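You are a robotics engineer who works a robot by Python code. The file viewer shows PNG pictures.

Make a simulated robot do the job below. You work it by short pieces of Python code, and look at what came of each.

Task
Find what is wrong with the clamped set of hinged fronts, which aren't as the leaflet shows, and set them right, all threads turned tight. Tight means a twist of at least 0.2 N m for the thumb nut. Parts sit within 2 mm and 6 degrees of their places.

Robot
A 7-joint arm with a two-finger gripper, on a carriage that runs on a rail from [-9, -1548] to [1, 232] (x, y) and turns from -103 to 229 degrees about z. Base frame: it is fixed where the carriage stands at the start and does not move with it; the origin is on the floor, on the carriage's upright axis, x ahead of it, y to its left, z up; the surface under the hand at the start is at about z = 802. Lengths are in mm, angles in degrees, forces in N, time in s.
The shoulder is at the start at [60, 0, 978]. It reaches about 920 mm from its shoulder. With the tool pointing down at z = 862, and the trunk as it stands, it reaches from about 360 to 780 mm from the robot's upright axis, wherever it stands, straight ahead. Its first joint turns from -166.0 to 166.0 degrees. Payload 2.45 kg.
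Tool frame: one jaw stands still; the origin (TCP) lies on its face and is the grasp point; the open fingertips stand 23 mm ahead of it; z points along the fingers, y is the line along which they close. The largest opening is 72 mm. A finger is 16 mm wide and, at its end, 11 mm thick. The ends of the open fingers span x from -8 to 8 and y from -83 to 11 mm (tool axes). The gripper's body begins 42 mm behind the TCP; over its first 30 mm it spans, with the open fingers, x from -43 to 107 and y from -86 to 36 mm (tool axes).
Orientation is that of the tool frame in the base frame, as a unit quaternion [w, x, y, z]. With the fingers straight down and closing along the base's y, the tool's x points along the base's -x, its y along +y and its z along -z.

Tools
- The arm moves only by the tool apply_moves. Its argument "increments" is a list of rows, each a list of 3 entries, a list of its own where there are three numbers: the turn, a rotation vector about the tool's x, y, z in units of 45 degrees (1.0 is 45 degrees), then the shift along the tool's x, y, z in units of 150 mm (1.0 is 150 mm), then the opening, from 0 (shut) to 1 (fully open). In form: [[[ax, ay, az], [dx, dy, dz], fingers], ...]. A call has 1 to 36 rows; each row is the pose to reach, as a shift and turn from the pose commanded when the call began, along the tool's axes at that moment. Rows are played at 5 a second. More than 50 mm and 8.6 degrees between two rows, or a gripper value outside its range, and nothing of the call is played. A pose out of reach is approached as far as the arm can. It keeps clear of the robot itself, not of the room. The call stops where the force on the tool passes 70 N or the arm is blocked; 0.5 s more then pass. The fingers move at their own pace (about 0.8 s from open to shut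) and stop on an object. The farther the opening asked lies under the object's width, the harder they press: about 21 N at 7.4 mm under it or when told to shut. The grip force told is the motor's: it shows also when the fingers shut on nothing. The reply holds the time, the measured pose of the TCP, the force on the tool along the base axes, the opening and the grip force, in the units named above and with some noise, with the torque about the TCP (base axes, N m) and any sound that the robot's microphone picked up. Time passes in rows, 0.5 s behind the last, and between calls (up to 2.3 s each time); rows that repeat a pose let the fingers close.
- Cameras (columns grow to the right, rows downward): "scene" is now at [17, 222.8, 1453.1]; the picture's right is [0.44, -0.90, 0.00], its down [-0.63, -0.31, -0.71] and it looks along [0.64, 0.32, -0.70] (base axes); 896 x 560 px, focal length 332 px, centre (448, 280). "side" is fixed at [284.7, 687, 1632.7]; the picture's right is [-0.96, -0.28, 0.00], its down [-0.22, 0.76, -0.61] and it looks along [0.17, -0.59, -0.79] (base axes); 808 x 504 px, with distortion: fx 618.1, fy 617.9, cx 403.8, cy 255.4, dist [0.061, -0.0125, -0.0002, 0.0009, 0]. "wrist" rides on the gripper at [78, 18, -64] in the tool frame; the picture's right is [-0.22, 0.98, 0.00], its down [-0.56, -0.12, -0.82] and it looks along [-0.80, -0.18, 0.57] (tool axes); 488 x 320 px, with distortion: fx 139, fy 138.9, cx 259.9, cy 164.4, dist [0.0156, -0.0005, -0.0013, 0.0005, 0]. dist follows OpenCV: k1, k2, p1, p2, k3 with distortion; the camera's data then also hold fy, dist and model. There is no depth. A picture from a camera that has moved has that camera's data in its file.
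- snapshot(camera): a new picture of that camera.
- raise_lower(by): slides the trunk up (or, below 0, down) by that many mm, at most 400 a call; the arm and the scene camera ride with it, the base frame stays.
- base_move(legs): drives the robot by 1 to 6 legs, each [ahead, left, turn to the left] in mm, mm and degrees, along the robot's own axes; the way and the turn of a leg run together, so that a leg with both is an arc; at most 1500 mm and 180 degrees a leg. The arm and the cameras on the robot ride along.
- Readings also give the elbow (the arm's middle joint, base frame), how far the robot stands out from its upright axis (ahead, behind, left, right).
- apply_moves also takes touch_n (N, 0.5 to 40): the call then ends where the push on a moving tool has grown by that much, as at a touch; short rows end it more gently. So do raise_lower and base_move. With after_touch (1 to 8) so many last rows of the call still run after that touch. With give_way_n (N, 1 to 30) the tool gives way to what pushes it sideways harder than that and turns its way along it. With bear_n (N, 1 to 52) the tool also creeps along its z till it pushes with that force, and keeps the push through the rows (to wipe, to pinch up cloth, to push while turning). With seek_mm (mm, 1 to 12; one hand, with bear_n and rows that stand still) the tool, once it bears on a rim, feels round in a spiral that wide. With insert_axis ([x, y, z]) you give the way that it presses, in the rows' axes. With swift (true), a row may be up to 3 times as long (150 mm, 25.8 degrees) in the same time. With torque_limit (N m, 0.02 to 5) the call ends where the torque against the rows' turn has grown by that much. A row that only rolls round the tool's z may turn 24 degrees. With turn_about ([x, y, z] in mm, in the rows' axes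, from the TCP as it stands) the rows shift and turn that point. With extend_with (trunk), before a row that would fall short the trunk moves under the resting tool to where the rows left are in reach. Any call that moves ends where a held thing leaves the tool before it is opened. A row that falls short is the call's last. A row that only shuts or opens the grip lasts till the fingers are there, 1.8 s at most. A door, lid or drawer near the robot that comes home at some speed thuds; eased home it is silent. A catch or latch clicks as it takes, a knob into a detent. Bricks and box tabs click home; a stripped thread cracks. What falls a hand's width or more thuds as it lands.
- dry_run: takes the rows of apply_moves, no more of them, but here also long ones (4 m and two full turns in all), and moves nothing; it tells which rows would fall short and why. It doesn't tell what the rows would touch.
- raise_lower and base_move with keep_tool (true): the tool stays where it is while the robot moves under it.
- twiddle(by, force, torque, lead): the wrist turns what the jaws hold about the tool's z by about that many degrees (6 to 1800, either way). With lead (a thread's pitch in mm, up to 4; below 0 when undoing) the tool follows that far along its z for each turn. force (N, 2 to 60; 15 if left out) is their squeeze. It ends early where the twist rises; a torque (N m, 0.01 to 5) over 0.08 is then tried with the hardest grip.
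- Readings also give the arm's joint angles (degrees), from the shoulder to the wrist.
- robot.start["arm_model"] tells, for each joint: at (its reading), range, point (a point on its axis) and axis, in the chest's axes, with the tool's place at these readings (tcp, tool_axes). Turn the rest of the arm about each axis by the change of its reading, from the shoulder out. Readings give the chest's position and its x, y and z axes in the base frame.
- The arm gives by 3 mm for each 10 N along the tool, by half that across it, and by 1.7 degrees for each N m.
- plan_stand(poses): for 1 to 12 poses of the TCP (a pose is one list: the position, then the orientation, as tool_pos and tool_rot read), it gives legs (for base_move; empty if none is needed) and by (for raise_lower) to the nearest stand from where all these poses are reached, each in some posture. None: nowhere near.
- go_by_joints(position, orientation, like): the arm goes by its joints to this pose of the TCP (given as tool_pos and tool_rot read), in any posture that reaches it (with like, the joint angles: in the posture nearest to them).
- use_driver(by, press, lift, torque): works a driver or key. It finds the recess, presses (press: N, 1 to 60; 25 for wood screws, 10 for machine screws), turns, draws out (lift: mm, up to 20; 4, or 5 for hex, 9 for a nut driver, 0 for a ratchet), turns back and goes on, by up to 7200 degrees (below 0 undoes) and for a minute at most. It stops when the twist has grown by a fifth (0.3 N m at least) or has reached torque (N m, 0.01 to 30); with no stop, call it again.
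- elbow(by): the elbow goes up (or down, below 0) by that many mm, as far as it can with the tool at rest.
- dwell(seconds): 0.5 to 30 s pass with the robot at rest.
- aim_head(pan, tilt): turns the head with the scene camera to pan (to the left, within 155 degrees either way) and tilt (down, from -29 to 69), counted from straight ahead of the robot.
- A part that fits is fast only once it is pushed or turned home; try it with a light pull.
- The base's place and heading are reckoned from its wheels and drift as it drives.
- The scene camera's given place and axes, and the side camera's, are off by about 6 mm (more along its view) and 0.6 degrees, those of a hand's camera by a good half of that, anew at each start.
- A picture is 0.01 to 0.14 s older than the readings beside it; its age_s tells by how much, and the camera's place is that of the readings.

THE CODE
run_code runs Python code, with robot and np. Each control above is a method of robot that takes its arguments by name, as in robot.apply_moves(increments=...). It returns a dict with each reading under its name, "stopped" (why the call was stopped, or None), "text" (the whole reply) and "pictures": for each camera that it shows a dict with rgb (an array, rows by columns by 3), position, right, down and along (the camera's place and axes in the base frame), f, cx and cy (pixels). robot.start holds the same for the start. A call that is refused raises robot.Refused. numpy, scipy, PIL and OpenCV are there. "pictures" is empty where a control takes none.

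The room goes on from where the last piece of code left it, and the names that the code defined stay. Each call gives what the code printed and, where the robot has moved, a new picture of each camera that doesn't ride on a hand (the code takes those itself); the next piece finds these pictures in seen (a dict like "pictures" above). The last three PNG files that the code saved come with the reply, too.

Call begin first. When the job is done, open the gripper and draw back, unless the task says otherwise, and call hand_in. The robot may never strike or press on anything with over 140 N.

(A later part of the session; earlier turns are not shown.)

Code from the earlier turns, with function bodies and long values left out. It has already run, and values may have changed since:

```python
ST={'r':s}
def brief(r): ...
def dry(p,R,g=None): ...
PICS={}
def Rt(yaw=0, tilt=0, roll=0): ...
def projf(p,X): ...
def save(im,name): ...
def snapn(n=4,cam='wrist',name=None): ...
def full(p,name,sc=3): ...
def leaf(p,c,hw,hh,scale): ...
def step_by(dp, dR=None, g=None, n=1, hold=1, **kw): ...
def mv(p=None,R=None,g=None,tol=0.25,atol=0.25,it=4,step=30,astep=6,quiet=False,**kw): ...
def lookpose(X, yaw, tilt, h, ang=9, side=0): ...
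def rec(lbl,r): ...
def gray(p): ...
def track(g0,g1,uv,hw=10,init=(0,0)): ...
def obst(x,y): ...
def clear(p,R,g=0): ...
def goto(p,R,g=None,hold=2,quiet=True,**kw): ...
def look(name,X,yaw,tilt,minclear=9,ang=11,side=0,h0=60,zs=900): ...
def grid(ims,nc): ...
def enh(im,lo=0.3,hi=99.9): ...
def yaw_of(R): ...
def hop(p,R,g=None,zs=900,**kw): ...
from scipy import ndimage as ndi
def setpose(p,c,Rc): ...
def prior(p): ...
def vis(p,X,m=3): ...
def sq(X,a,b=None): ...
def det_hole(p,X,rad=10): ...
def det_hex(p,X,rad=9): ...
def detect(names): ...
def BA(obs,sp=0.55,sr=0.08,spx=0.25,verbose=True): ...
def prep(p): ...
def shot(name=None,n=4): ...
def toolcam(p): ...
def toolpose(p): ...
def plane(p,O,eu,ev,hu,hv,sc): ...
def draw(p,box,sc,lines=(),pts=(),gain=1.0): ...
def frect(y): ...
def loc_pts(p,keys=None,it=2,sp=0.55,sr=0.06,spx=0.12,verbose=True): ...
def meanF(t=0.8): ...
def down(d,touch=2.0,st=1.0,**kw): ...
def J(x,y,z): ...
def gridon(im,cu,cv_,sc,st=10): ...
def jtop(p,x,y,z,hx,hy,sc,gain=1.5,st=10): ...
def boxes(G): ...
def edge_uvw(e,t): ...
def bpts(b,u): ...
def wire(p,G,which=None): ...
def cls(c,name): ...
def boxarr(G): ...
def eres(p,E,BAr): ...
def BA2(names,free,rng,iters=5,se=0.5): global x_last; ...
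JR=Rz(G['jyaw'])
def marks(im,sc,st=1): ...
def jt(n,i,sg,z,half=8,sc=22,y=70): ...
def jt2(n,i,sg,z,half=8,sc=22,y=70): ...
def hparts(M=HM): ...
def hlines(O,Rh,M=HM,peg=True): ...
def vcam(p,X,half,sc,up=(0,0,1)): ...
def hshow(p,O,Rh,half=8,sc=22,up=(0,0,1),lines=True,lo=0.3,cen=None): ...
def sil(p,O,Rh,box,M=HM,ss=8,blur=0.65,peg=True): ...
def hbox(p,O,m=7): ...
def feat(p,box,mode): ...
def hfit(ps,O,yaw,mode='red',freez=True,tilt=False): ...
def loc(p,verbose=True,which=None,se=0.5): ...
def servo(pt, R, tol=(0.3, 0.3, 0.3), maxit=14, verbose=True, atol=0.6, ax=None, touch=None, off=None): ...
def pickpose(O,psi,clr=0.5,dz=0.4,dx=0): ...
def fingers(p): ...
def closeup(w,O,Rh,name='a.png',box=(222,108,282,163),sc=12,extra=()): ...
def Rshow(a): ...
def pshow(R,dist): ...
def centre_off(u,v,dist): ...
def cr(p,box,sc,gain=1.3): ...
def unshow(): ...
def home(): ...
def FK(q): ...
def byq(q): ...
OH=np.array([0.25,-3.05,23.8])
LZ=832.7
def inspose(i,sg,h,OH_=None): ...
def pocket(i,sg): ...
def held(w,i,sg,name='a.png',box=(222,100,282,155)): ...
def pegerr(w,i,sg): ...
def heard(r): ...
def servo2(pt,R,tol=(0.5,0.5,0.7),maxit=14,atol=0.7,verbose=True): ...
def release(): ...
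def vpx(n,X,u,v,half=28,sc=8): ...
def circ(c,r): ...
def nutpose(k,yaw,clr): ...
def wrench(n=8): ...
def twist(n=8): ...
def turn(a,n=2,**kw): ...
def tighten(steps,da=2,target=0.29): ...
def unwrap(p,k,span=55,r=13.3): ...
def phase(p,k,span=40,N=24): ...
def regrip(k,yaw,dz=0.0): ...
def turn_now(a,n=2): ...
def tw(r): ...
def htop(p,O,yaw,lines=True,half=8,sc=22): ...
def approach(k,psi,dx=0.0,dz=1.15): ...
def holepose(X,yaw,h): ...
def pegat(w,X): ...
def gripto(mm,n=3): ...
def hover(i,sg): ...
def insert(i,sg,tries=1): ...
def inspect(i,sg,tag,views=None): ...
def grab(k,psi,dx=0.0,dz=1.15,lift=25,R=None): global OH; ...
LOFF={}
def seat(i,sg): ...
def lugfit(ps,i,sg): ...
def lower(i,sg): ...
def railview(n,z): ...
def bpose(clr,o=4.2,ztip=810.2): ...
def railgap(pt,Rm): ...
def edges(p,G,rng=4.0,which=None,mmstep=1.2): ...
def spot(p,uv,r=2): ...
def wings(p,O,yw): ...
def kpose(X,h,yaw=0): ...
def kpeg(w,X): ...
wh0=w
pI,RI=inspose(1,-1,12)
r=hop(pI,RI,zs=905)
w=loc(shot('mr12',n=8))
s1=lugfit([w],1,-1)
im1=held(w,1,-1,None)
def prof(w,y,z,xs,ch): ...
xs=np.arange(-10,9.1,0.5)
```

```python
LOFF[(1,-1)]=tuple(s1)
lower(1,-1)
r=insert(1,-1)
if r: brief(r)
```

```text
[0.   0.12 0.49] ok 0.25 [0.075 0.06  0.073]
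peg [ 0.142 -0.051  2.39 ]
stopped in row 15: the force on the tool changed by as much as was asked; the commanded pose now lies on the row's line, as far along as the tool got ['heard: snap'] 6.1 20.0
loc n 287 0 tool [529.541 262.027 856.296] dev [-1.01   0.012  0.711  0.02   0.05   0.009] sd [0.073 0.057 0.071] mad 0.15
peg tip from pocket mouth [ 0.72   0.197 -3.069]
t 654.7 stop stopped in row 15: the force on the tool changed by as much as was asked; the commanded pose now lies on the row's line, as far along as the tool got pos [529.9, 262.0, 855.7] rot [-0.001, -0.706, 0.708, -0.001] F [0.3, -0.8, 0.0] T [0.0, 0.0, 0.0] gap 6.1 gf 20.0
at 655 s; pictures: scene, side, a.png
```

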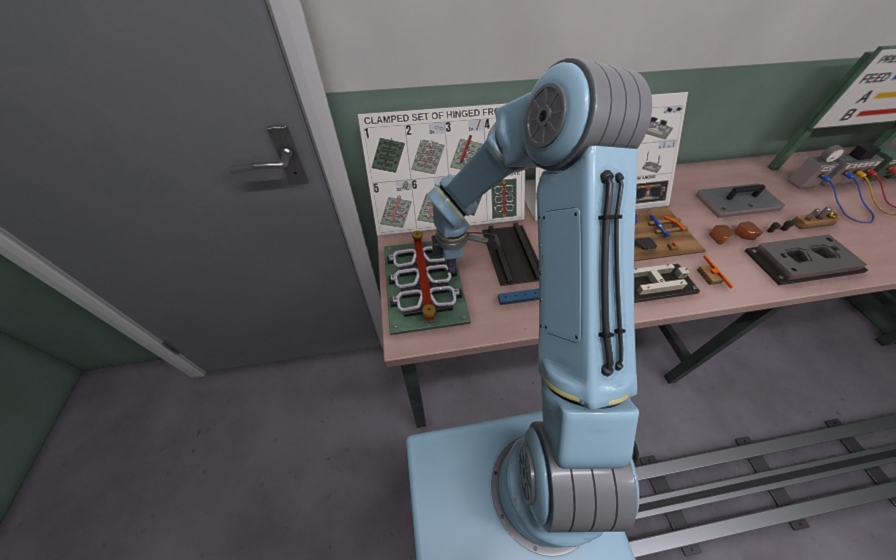

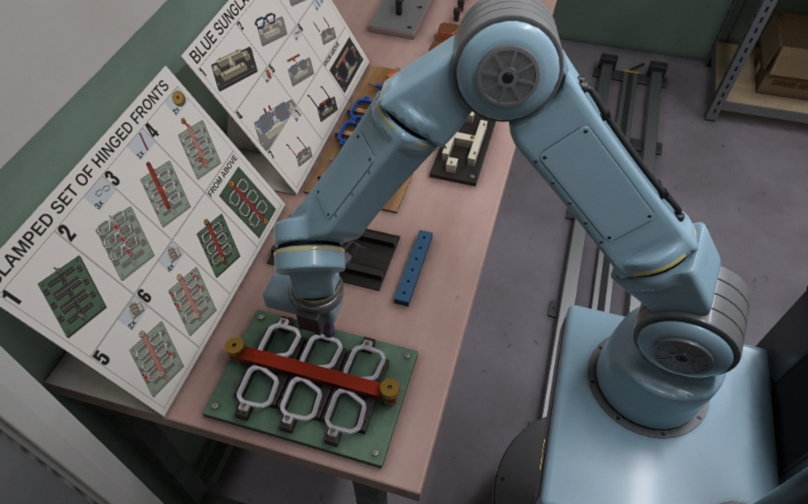

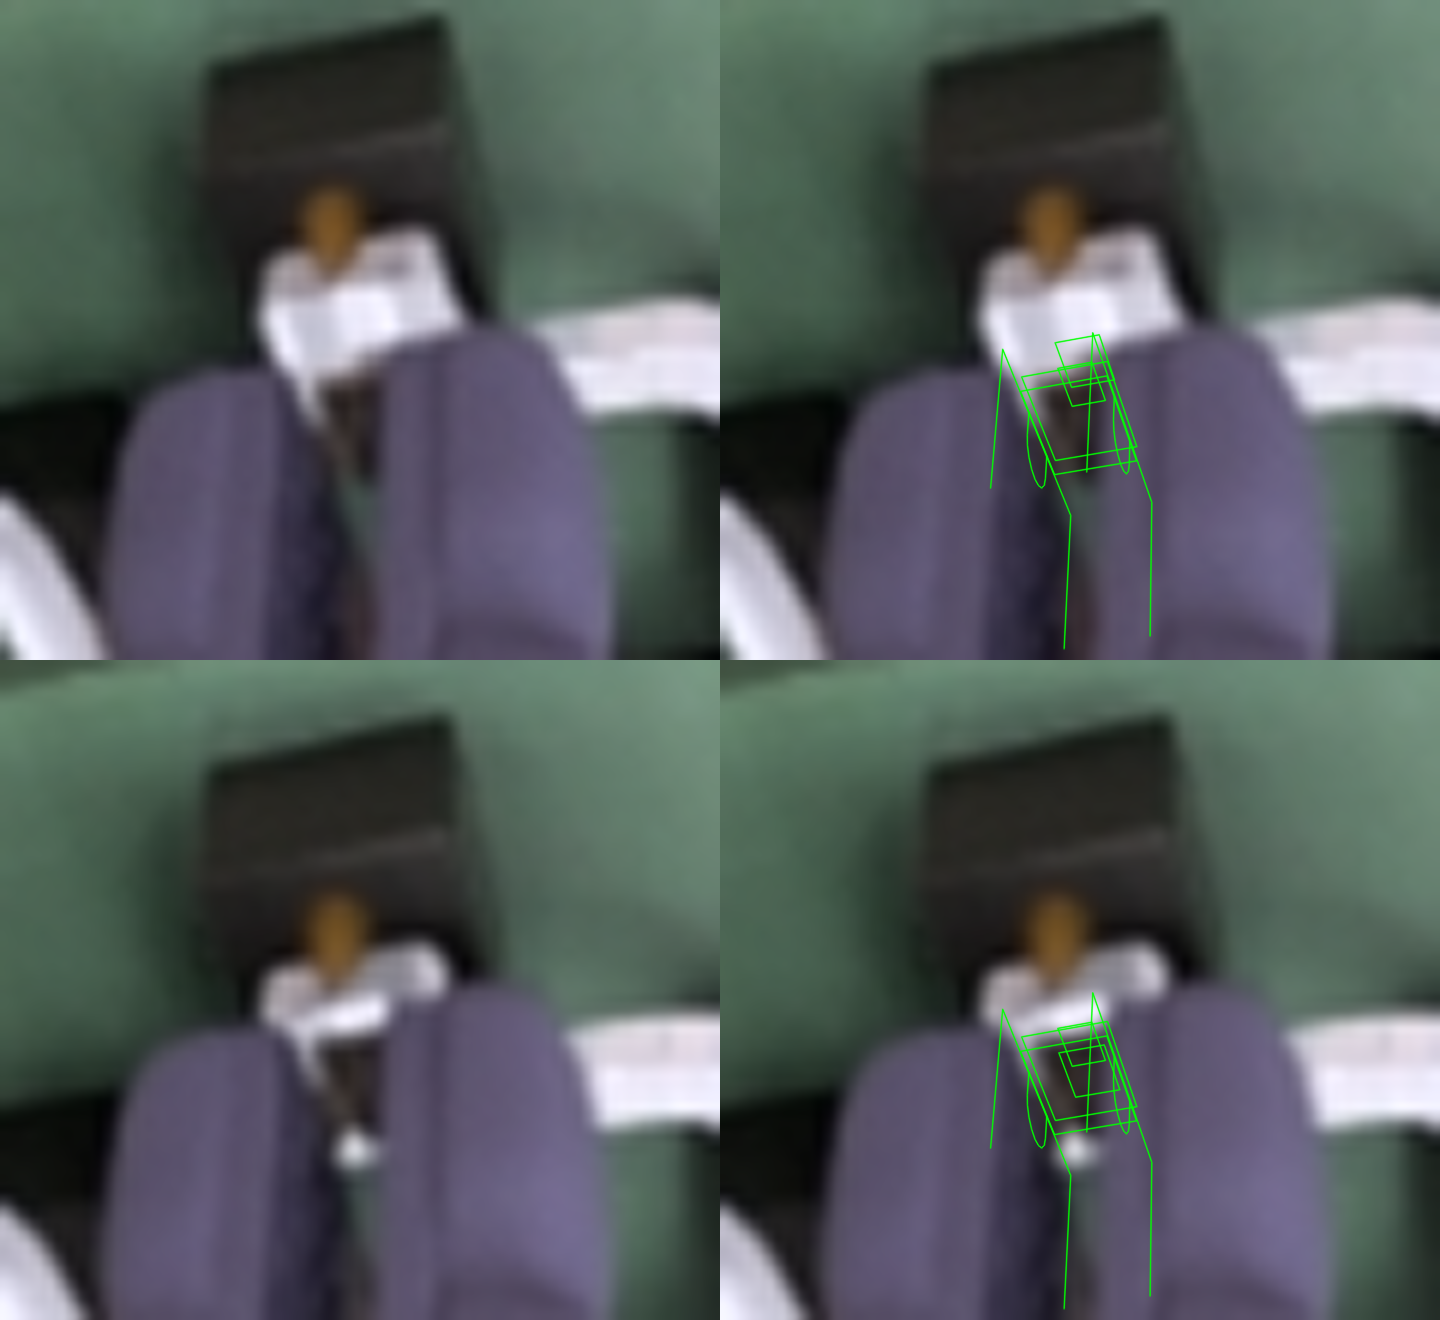

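```python
release()
w=loc(shot(n=6));closeup(w,seat(1,-1),JR,'a.png',box=(222,85,282,140));
```

```text
open 12.7 []
[] [1.4, -0.5, -0.6]
[] [-0.6, -0.3, 0.2]
loc n 308 0 tool [528.035 262.601 881.927] dev [ 1.068 -0.004  0.389  0.013  0.012  0.   ] sd [0.085 0.071 0.084] mad 0.13
at 659 s; pictures: scene, side, a.png
```

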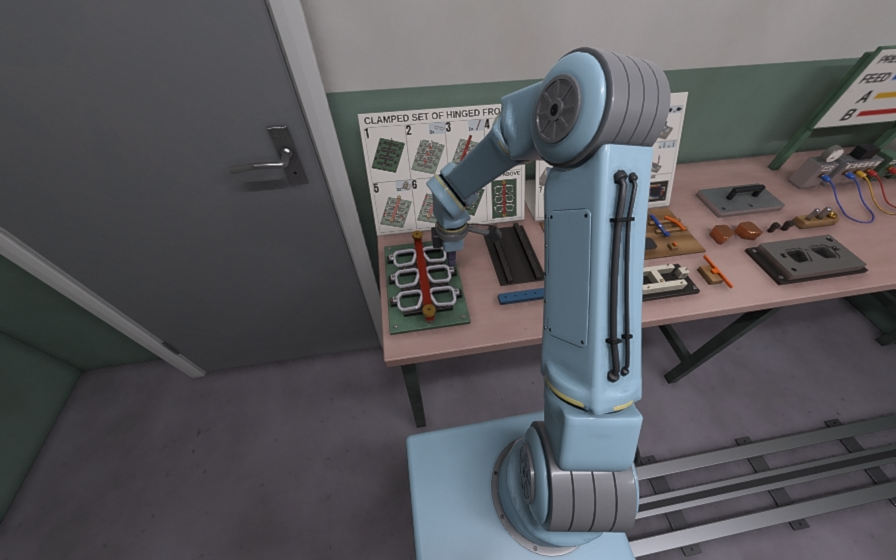

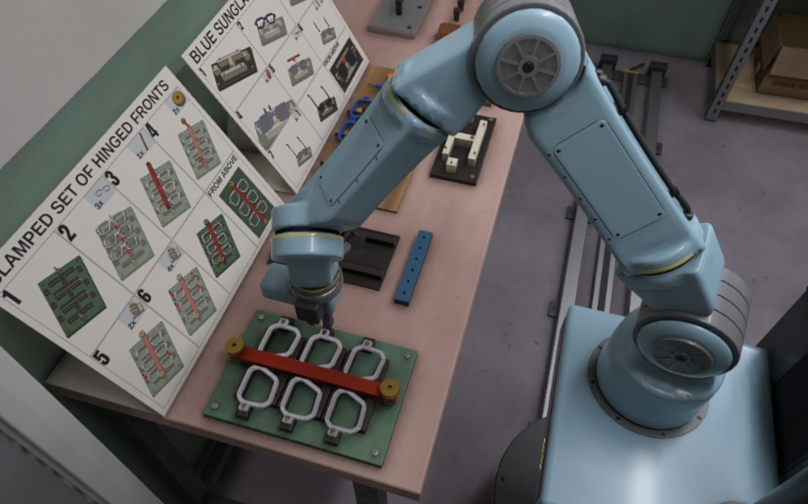

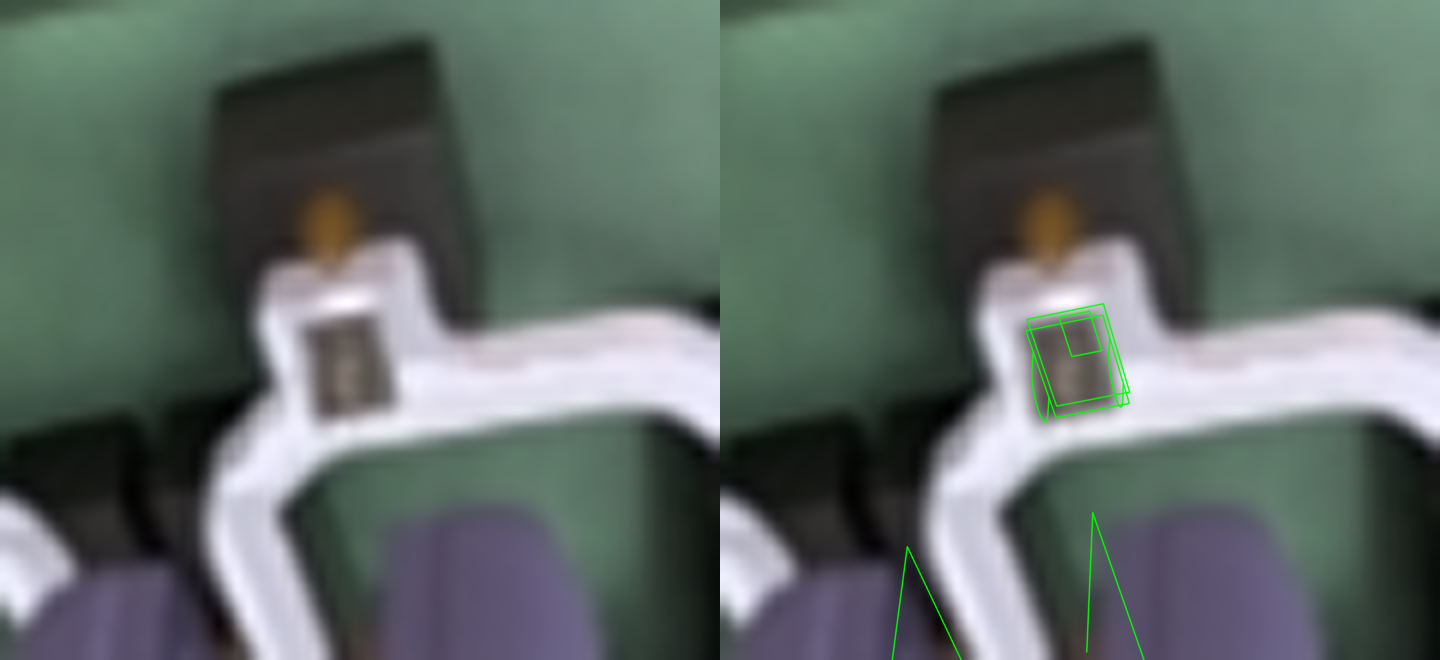

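```python
INS={}
for i in (0,1,2):
    INS[(i,-1)]=inspect(i,-1,'fR%d'%i,views=[(90,10,14,0),(90,10,25,35),(90,10,25,-35)])
    print(ST['r']['joint angles'],heard(ST['r']))
save(grid([hshow(p,seat(i,-1),JR,half=12,sc=14,lines=False) for k in range(3) for i in (0,1,2) for p in [INS[(i,-1)][k]]],3),'a.png')
```

```text
loc n 242 0 tool [489.334 298.559 898.681] dev [-0.554 -0.54   0.252  0.018  0.043  0.034] sd [0.1   0.085 0.082] mad 0.22
loc n 248 0 tool [554.77  288.218 870.535] dev [ 0.524 -0.554  0.467  0.03   0.01   0.014] sd [0.061 0.057 0.065] mad 0.18
loc n 277 0 tool [419.69 284.38 872.68] dev [ 0.357  0.555 -0.724  0.037 -0.024  0.039] sd [0.077 0.08  0.121] mad 0.18
[19.1, 27.8, 34.7, 132.7, -21.1, 25.9, -71.3] []
loc n 206 0 tool [555.843 300.158 896.191] dev [ 0.099 -0.053  0.266  0.015  0.037  0.052] sd [0.101 0.082 0.083] mad 0.2
loc n 163 0 tool [621.078 287.756 871.593] dev [-0.792  0.622 -0.035  0.02   0.035  0.025] sd [0.067 0.077 0.123] mad 0.2
loc n 260 0 tool [485.994 288.603 873.112] dev [ 0.048 -0.178  0.379  0.015  0.023  0.008] sd [0.069 0.063 0.068] mad 0.2
[17.0, 33.7, 33.1, 120.0, -24.2, 34.8, -74.2] []
loc n 137 0 tool [621.561 296.445 899.003] dev [-0.355 -0.029  0.111  0.013  0.025  0.041] sd [0.101 0.137 0.134] mad 0.28
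loc n 161 0 tool [740.43  240.881 942.966] dev [-0.485 -0.61  -0.169 -0.018  0.001  0.014] sd [0.2   0.181 0.255] mad 0.18
loc n 244 0 tool [552.405 288.35  876.967] dev [-0.178  0.435  0.436  0.033  0.048  0.033] sd [0.064 0.063 0.068] mad 0.19
[15.7, 39.6, 32.4, 106.3, -27.7, 44.9, -78.6] []
at 678 s; pictures: scene, side, a.png
```

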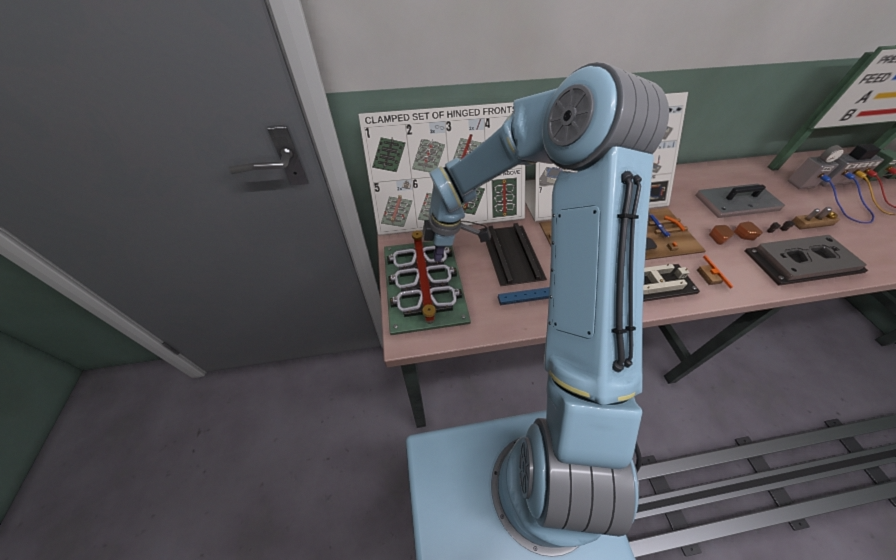

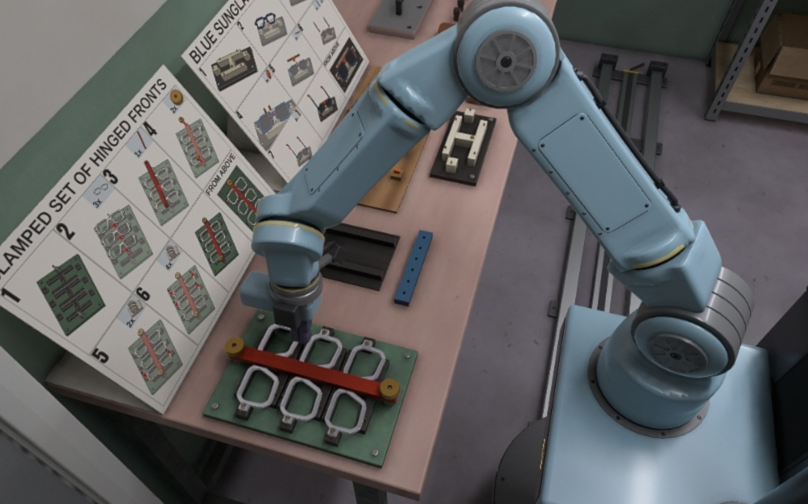

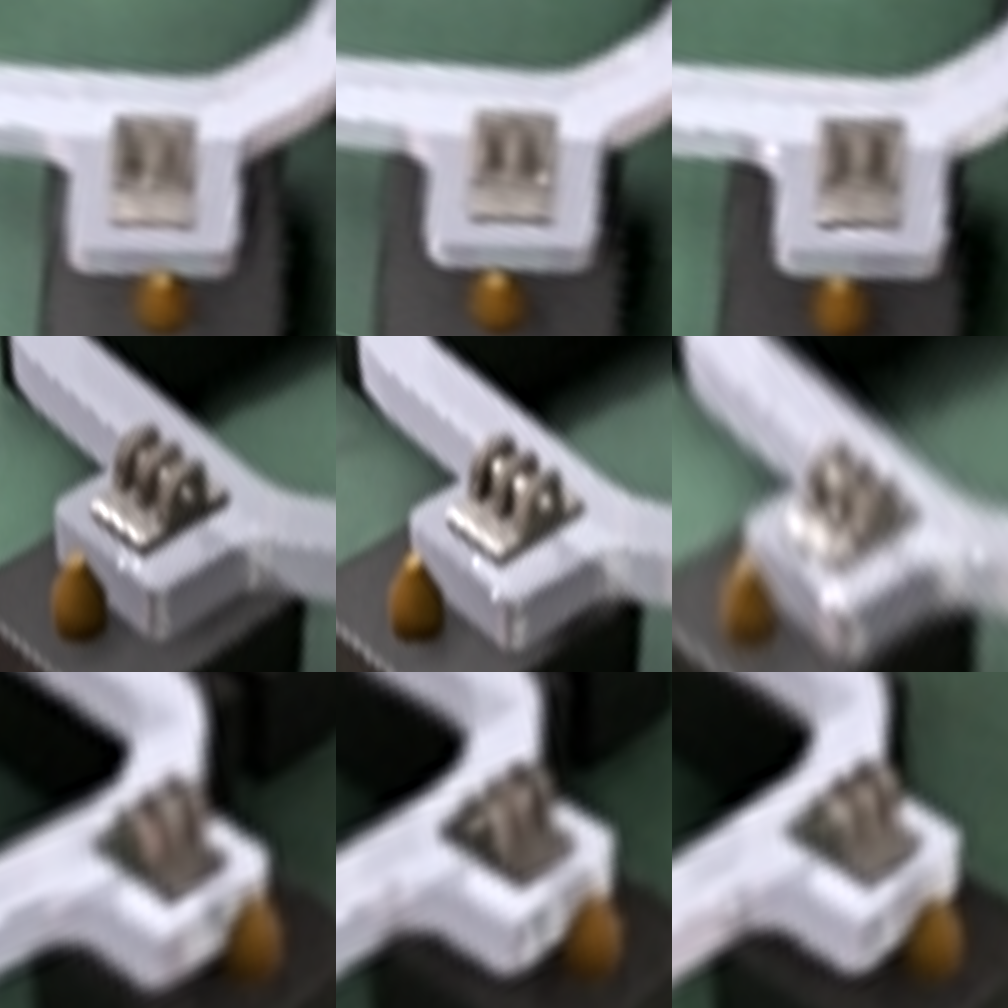

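```python
s0=robot.start['pictures']['side']['rgb'];s1=seen['side']['rgb']
import cv2
def shift(a,b,box):
    u0,v0,u1,v1=box;A=cv2.cvtColor(a,cv2.COLOR_RGB2GRAY).astype(np.float32);B=cv2.cvtColor(b,cv2.COLOR_RGB2GRAY).astype(np.float32)
    T=A[v0:v1,u0:u1];S=B[max(v0-10,0):v1+10,max(u0-10,0):u1+10];m=cv2.matchTemplate(S,T,cv2.TM_CCOEFF_NORMED);m=cv2.resize(m,None,fx=10,fy=10,interpolation=cv2.INTER_CUBIC);_,mx,_,l=cv2.minMaxLoc(m)
    return round((l[0]+.5)/10-.5-min(u0,10),1),round((l[1]+.5)/10-.5-min(v0,10),1),round(mx,2)
for nm,b in dict(leafTL=(12,225,60,275),leaf1=(35,255,105,335),leaf5=(125,320,180,395),leafcorner=(150,395,185,425),leaf4=(165,85,222,180),leafFA=(195,210,240,275),blue=(205,40,265,100),jig=(205,380,260,430),jig2=(350,420,400,470),rack=(390,228,436,308),tray=(350,230,402,292)).items(): print(nm,shift(s0,s1,b))
a=np.hstack([s0[40:440,0:330],s1[40:440,0:330]]);save(cv2.resize(a,None,fx=2.2,fy=2.2,interpolation=cv2.INTER_CUBIC),'a.png')
p=INS[(2,-1)][1];save(cv2.resize(p['rgb'],None,fx=2,fy=2,interpolation=cv2.INTER_CUBIC),'b.png');print(toolpose(p))
```

```text
leafTL (-0.9, -2.7, 1.0)
leaf1 (-0.8, -2.8, 1.0)
leaf5 (-0.8, -2.8, 0.97)
leafcorner (-0.7, -2.8, 0.95)
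leaf4 (-2.2, -2.2, 0.99)
leafFA (-1.6, -2.3, 1.0)
blue (0.1, 0.1, 1.0)
jig (0.3, 0.2, 0.98)
jig2 (-0.2, -0.1, 1.0)
rack (-0.2, 0.2, 1.0)
tray (-0.1, 0.2, 1.0)
(array([740.43 , 240.881, 942.966]), array([[ 0.01 , -1.   ,  0.014],
       [-0.985, -0.008,  0.171],
       [-0.17 , -0.015, -0.985]]))
at 678 s; pictures: a.png, b.png
```

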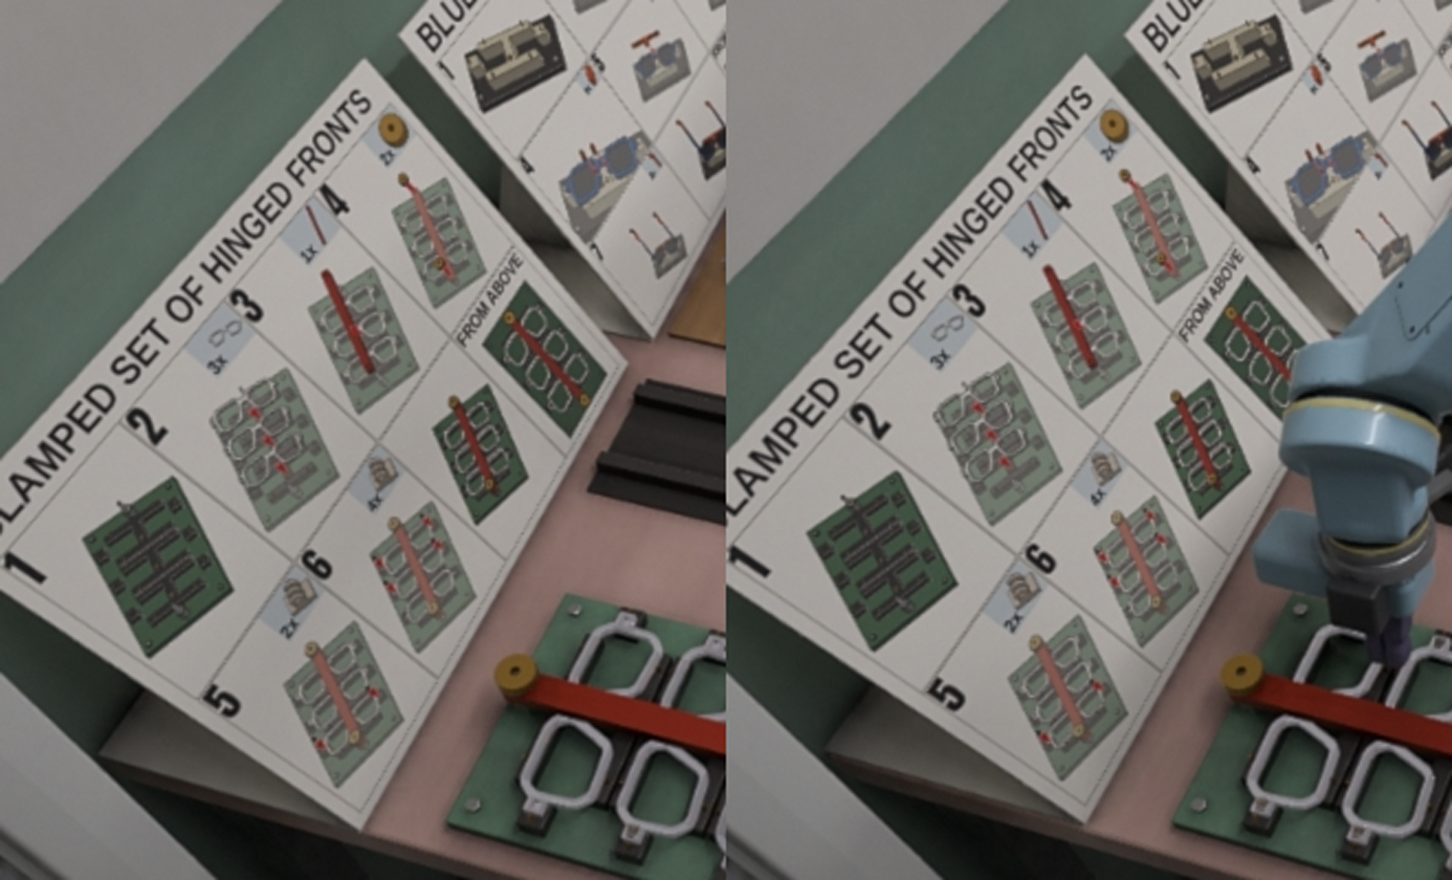

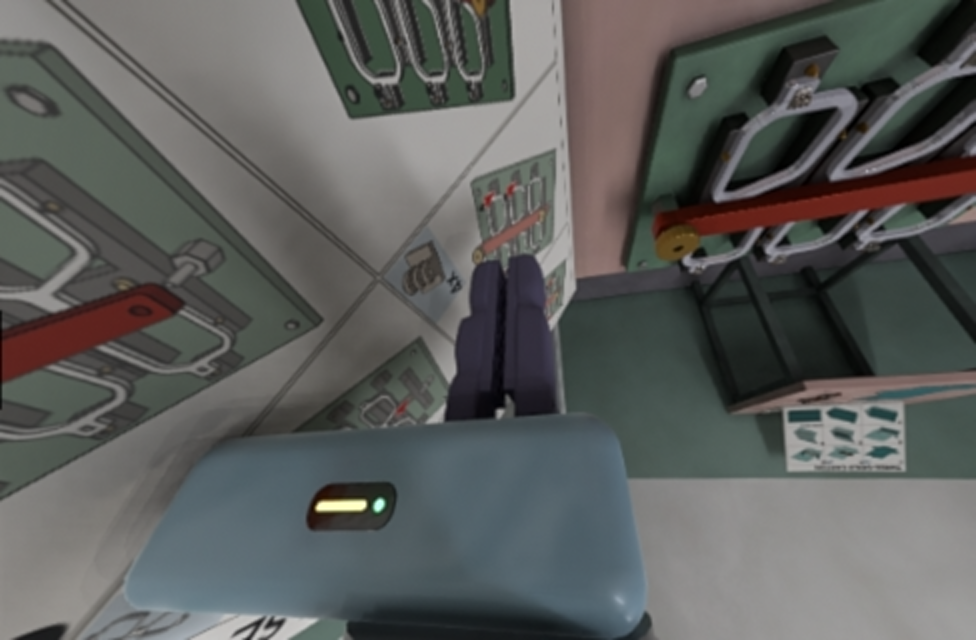

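```python
def inspect(i,sg,tag,views):
    X=seat(i,sg);ims=[]
    for k,(yaw,tilt,ang,side) in enumerate(views):
        ok=False
        for h in np.arange(70,160,2.):
            p_,R_,t=lookpose(X,yaw,tilt,h,ang,side)
            if clear(p_,R_,0.05)>=12 and p_[0]<640: ok=True;break
        if not ok: print('skip view',k);continue
        r=hop(p_,R_,zs=910)
        if r['stopped'] or heard(r): print(r['stopped'],heard(r))
        ims.append(loc(shot('%s%d'%(tag,k))))
    return ims
r=hop([500,300,930],Rt(0,0),zs=930);print(r['joint angles'],heard(r))
for i in (0,1,2):
    INS[(i,1)]=inspect(i,1,'fL%d'%i,views=[(-90,10,14,0),(-90,10,25,35)])
    print(ST['r']['joint angles'],heard(ST['r']))
save(grid([hshow(INS[(i,1)][k],seat(i,1),JR,half=12,sc=14,lines=False) for k in range(2) for i in (0,1,2) if k<len(INS[(i,1)])],3),'a.png')
```

```text
[-9.0, 25.5, 5.7, 113.3, -16.3, 48.4, 4.3] []
loc n 145 0 tool [444.515 364.664 900.496] dev [-0.069  0.104 -0.057 -0.007 -0.036 -0.044] sd [0.095 0.109 0.118] mad 0.19
loc n 140 0 tool [376.234 377.285 873.659] dev [ 0.259 -0.875 -0.262 -0.025  0.005  0.026] sd [0.087 0.117 0.141] mad 0.27
[-52.0, 26.8, -21.7, 129.5, -7.0, 35.6, 110.8] []
loc n 185 0 tool [511.942 364.861 902.691] dev [0.605 0.428 0.52  0.    0.032 0.015] sd [0.085 0.081 0.087] mad 0.18
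loc n 152 0 tool [439.132 377.792 876.532] dev [ 0.279  0.071  0.148  0.    -0.033 -0.029] sd [0.067 0.087 0.098] mad 0.16
[-45.2, 31.1, -20.3, 119.1, -7.9, 41.9, 104.0] []
loc n 216 0 tool [579.283 364.098 902.029] dev [-0.211  0.35   0.688  0.001  0.056 -0.003] sd [0.098 0.093 0.116] mad 0.2
loc n 220 0 tool [509.568 377.57  877.067] dev [ 0.352 -0.174 -0.423  0.002  0.062 -0.031] sd [0.065 0.064 0.074] mad 0.19
[-40.6, 37.2, -20.8, 106.4, -8.7, 49.3, 96.9] []
at 695 s; pictures: scene, side, a.png
```

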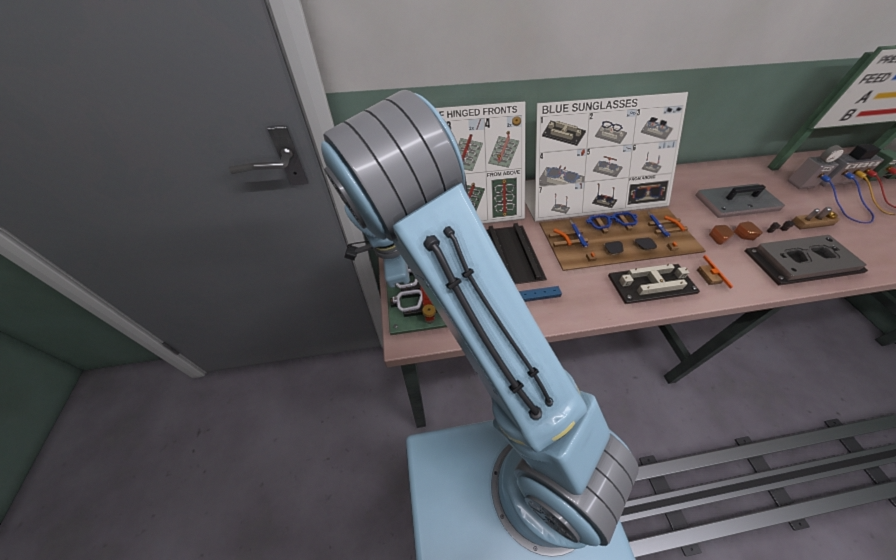

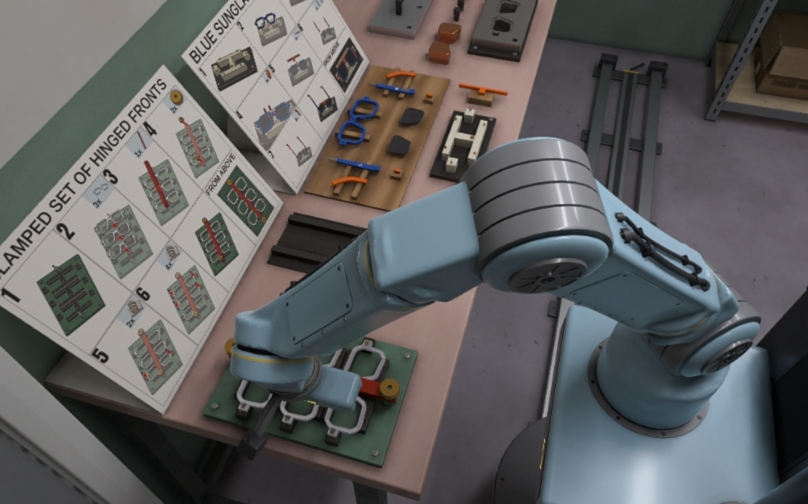

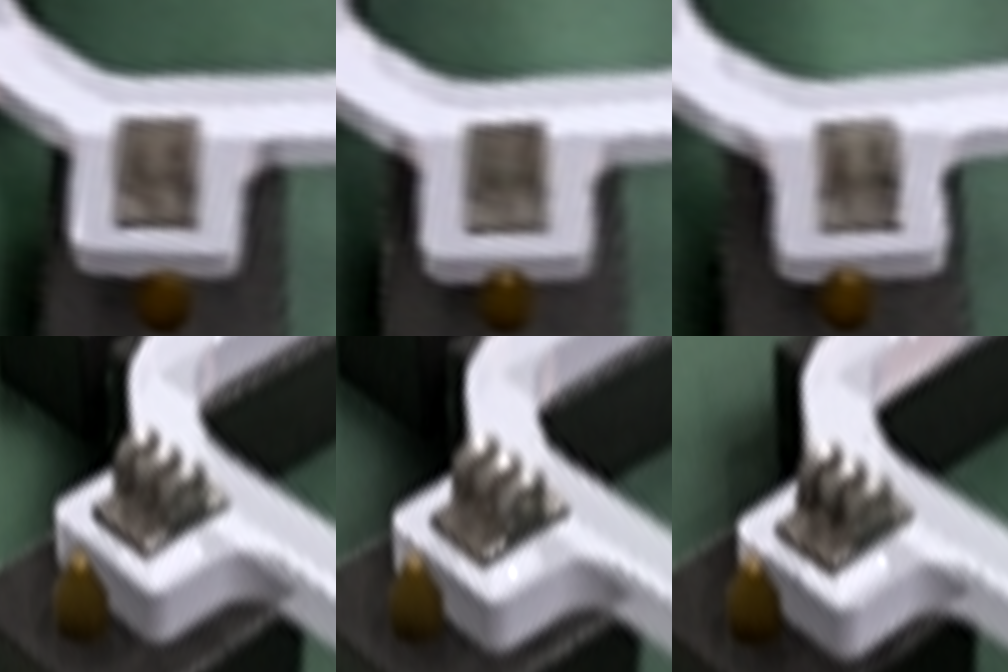

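```python
p_,R_,t=lookpose(J(0,0,LZ),0,10,190,5,0);print(p_,clear(p_,R_,1))
assert clear(p_,R_,1)>30
r=hop(p_,R_,zs=940);print(r['joint angles'],heard(r))
w=loc(shot('final',n=6))
top=np.clip(plane(w,J(0,0,LZ),-JR[:,1],-JR[:,0],105,145,3.2),0,255).astype(np.uint8)
save(top,'a.png');save(cv2.resize(w['rgb'],None,fx=2.5,fy=2.5,interpolation=cv2.INTER_CUBIC),'b.png')
save(np.vstack([cv2.resize(np.clip(PICS[k]['rgb'],0,255).astype(np.uint8),None,fx=2.2,fy=2.2,interpolation=cv2.INTER_CUBIC)[::-1,::-1] for k in('leaf2','leaf3')]),'c.png')
```

```text
[560.396 309.46  974.748] 84.70805617741428
[-12.3, 25.1, 1.9, 104.7, -17.2, 47.6, 5.0] []
loc n 130 0 tool [557.792 308.172 972.98 ] dev [-0.573 -0.047  0.081 -0.003  0.012 -0.005] sd [0.163 0.144 0.213] mad 0.16
at 699 s; pictures: scene, side, a.png, b.png, c.png
```

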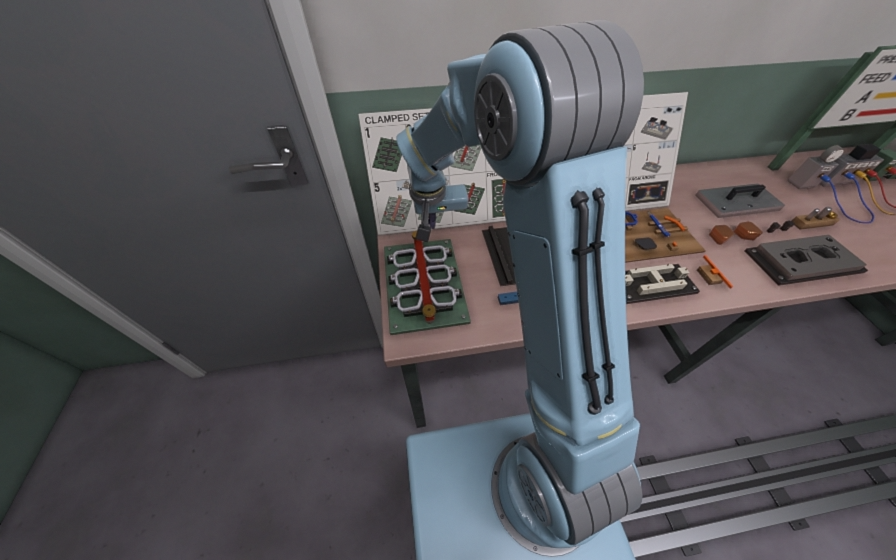

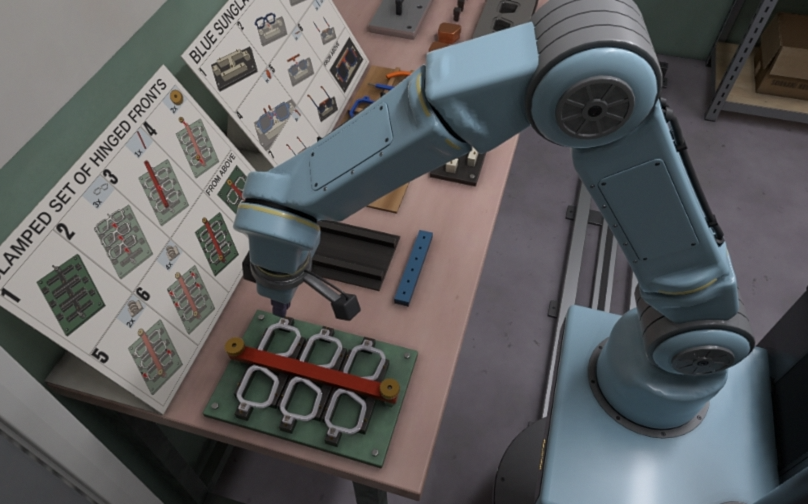

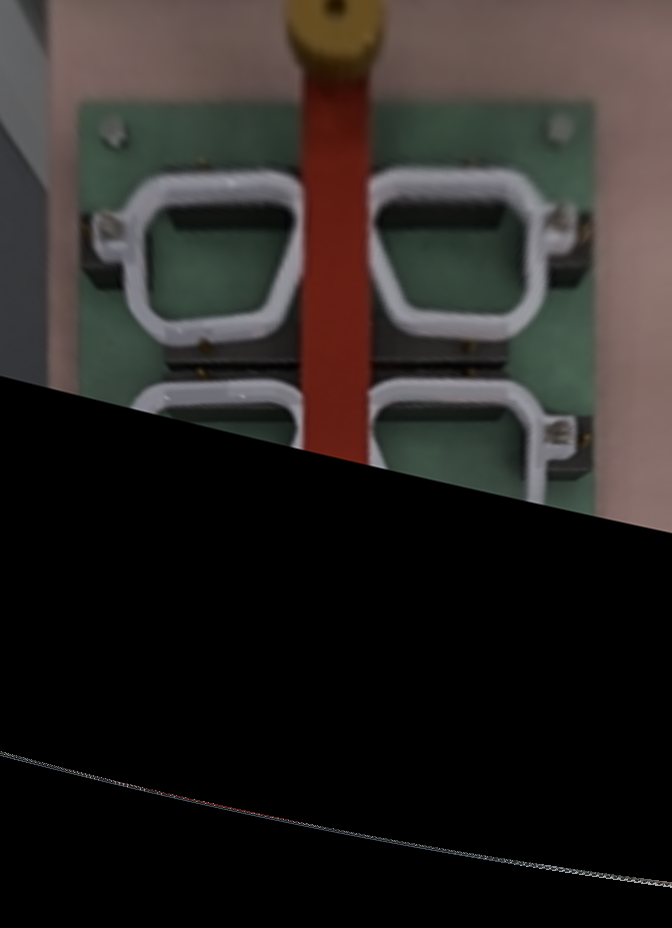

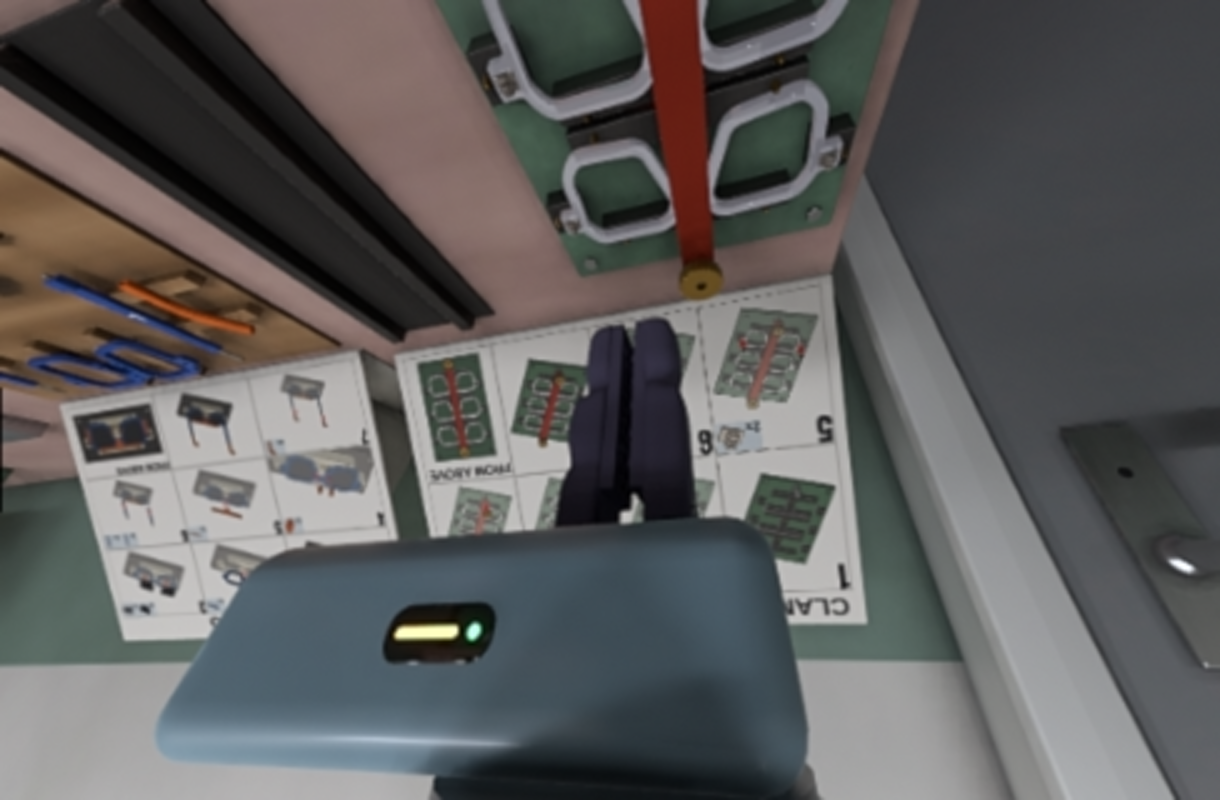

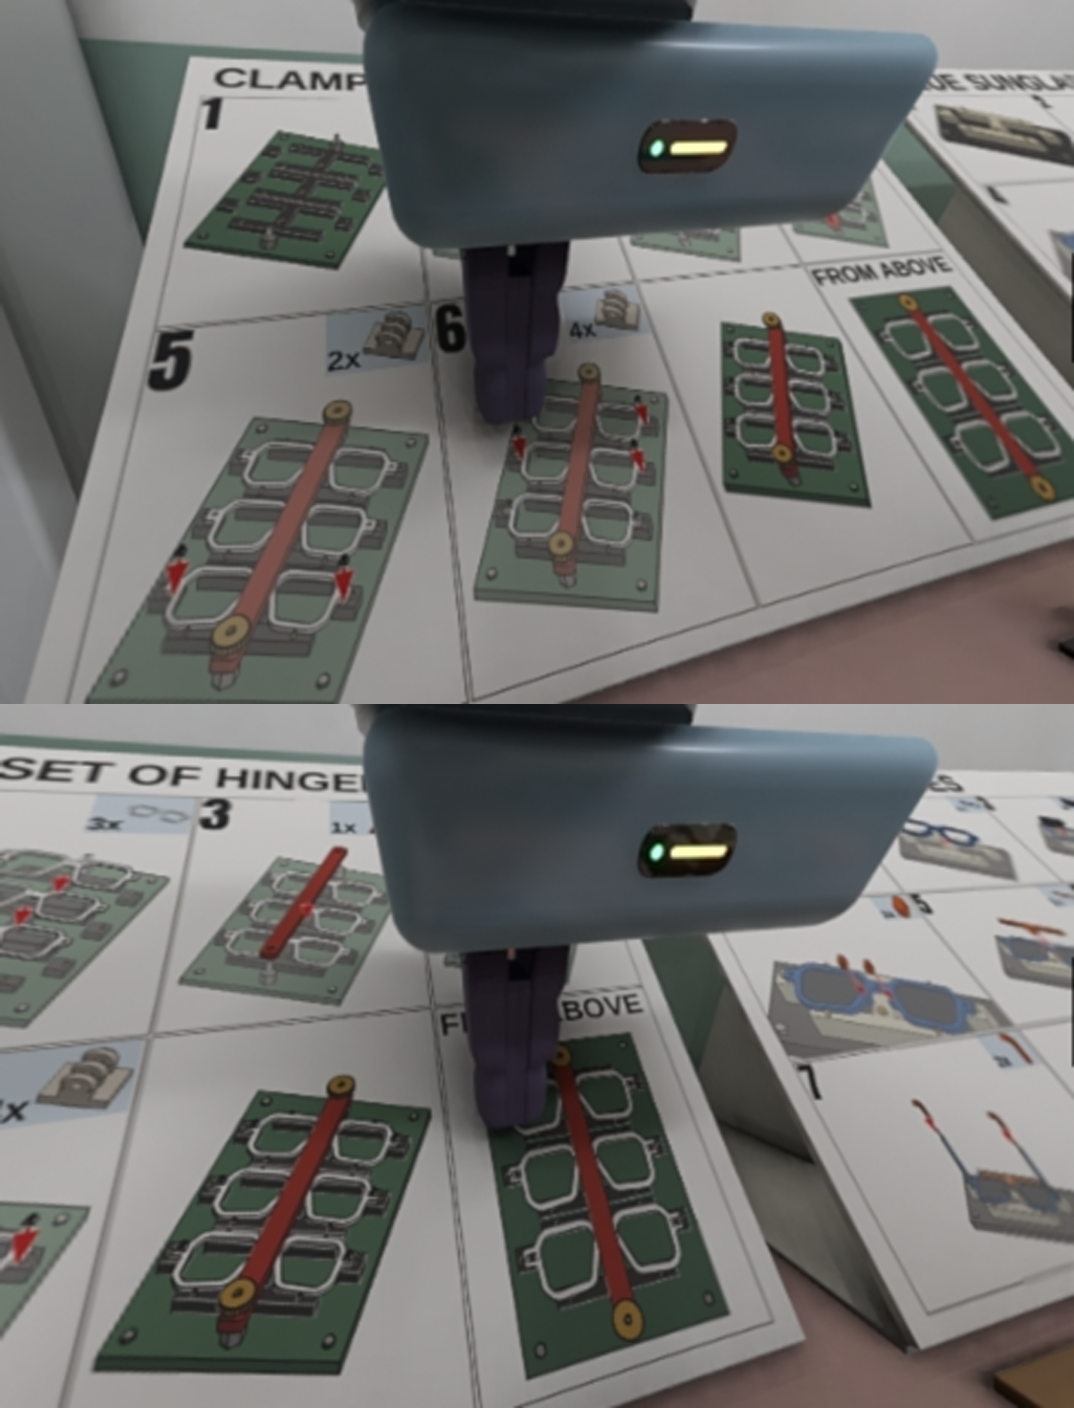

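```python
r=hop([450,310,985],Rt(0,10),g=1.0,zs=985);print(r['joint angles'],heard(r))
w=loc(shot('final2',n=6))
top=np.clip(plane(w,J(0,0,LZ),-JR[:,1],-JR[:,0],105,160,3.2),0,255).astype(np.uint8)
save(top,'a.png')
r=hop([400,160,1020],Rt(0,0),g=1.0,zs=1020);brief(r);print(heard(r))
```

```text
[-16.2, 12.0, 1.8, 123.6, -16.8, 40.3, 12.7] []
Traceback (most recent call last):
  File "code103", line 2, in <module>
    w=loc(shot('final2',n=6))
  File "code32", line 9, in loc
    put(d);E=edges(p,G,rng,which);ob=[(k,det_hole(p,LM[k],5)) for k in LM if k[0]=='h'];ob=[o for o in ob if o[1] is not None]
                                         ~~~~~~~~^^^^^^^^^^^
  File "code22", line 25, in det_hole
    im=top(p,X,rad+4,s_);b=im[...,2];blue=(im[...,2]>im[...,0]*1.35)&(b>35)
TypeError: 'numpy.ndarray' object is not callable
at 701 s; pictures: scene, side
```

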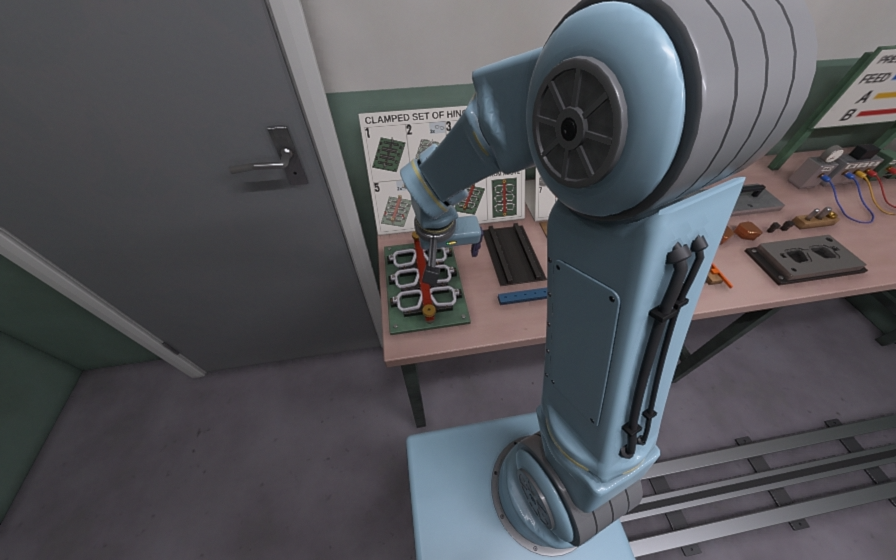

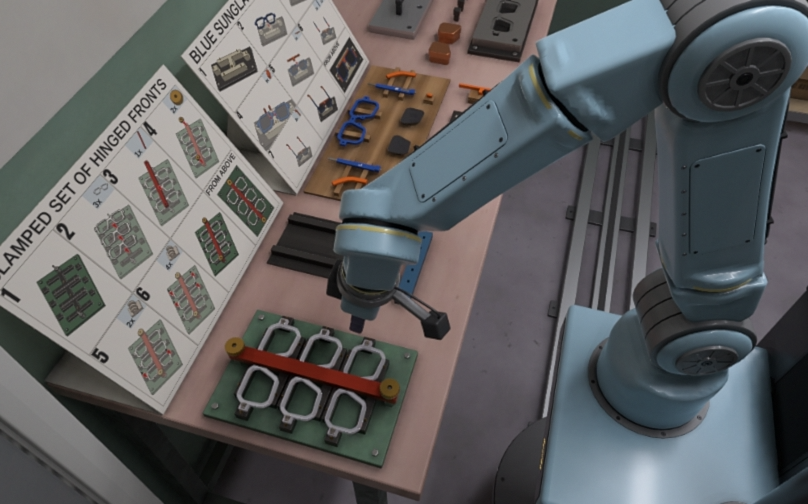

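```python
w=PICS['final2']
tv=np.clip(plane(w,J(0,0,LZ),-JR[:,1],-JR[:,0],105,160,3.2),0,255).astype(np.uint8)
save(tv,'a.png')
r=hop([490,130,1000],Rt(0,0),g=1.0,zs=1000);brief(r);print(heard(r),r['joint angles'])
s2=robot.snapshot(camera='side')['pictures']['side']['rgb']
for nm,b in dict(leaf1=(35,255,105,335),leaf4=(165,85,222,180),blue=(205,40,265,100),jig=(205,380,260,430),jig2=(350,420,400,470)).items(): print(nm,shift(s0,s2,b))
save(cv2.resize(s2[290:480,190:440],None,fx=5,fy=5,interpolation=cv2.INTER_CUBIC),'b.png')
```

```text
t 703.1 stop None pos [490.3, 130.5, 1000.2] rot [-0.001, 0.0, 1.0, 0.002] F [-0.8, 0.5, 0.2] T [0.0, 0.03, 0.02] gap 71.5 gf 0.0
[] [5.7, 17.5, -3.4, 111.4, -14.6, 60.0, -26.0]
leaf1 (-0.8, -2.8, 1.0)
leaf4 (-2.2, -2.2, 0.99)
blue (-0.1, 0.1, 1.0)
jig (0.3, 0.2, 0.99)
jig2 (-0.1, -0.1, 0.99)
at 703 s; pictures: scene, side, a.png, b.png
```

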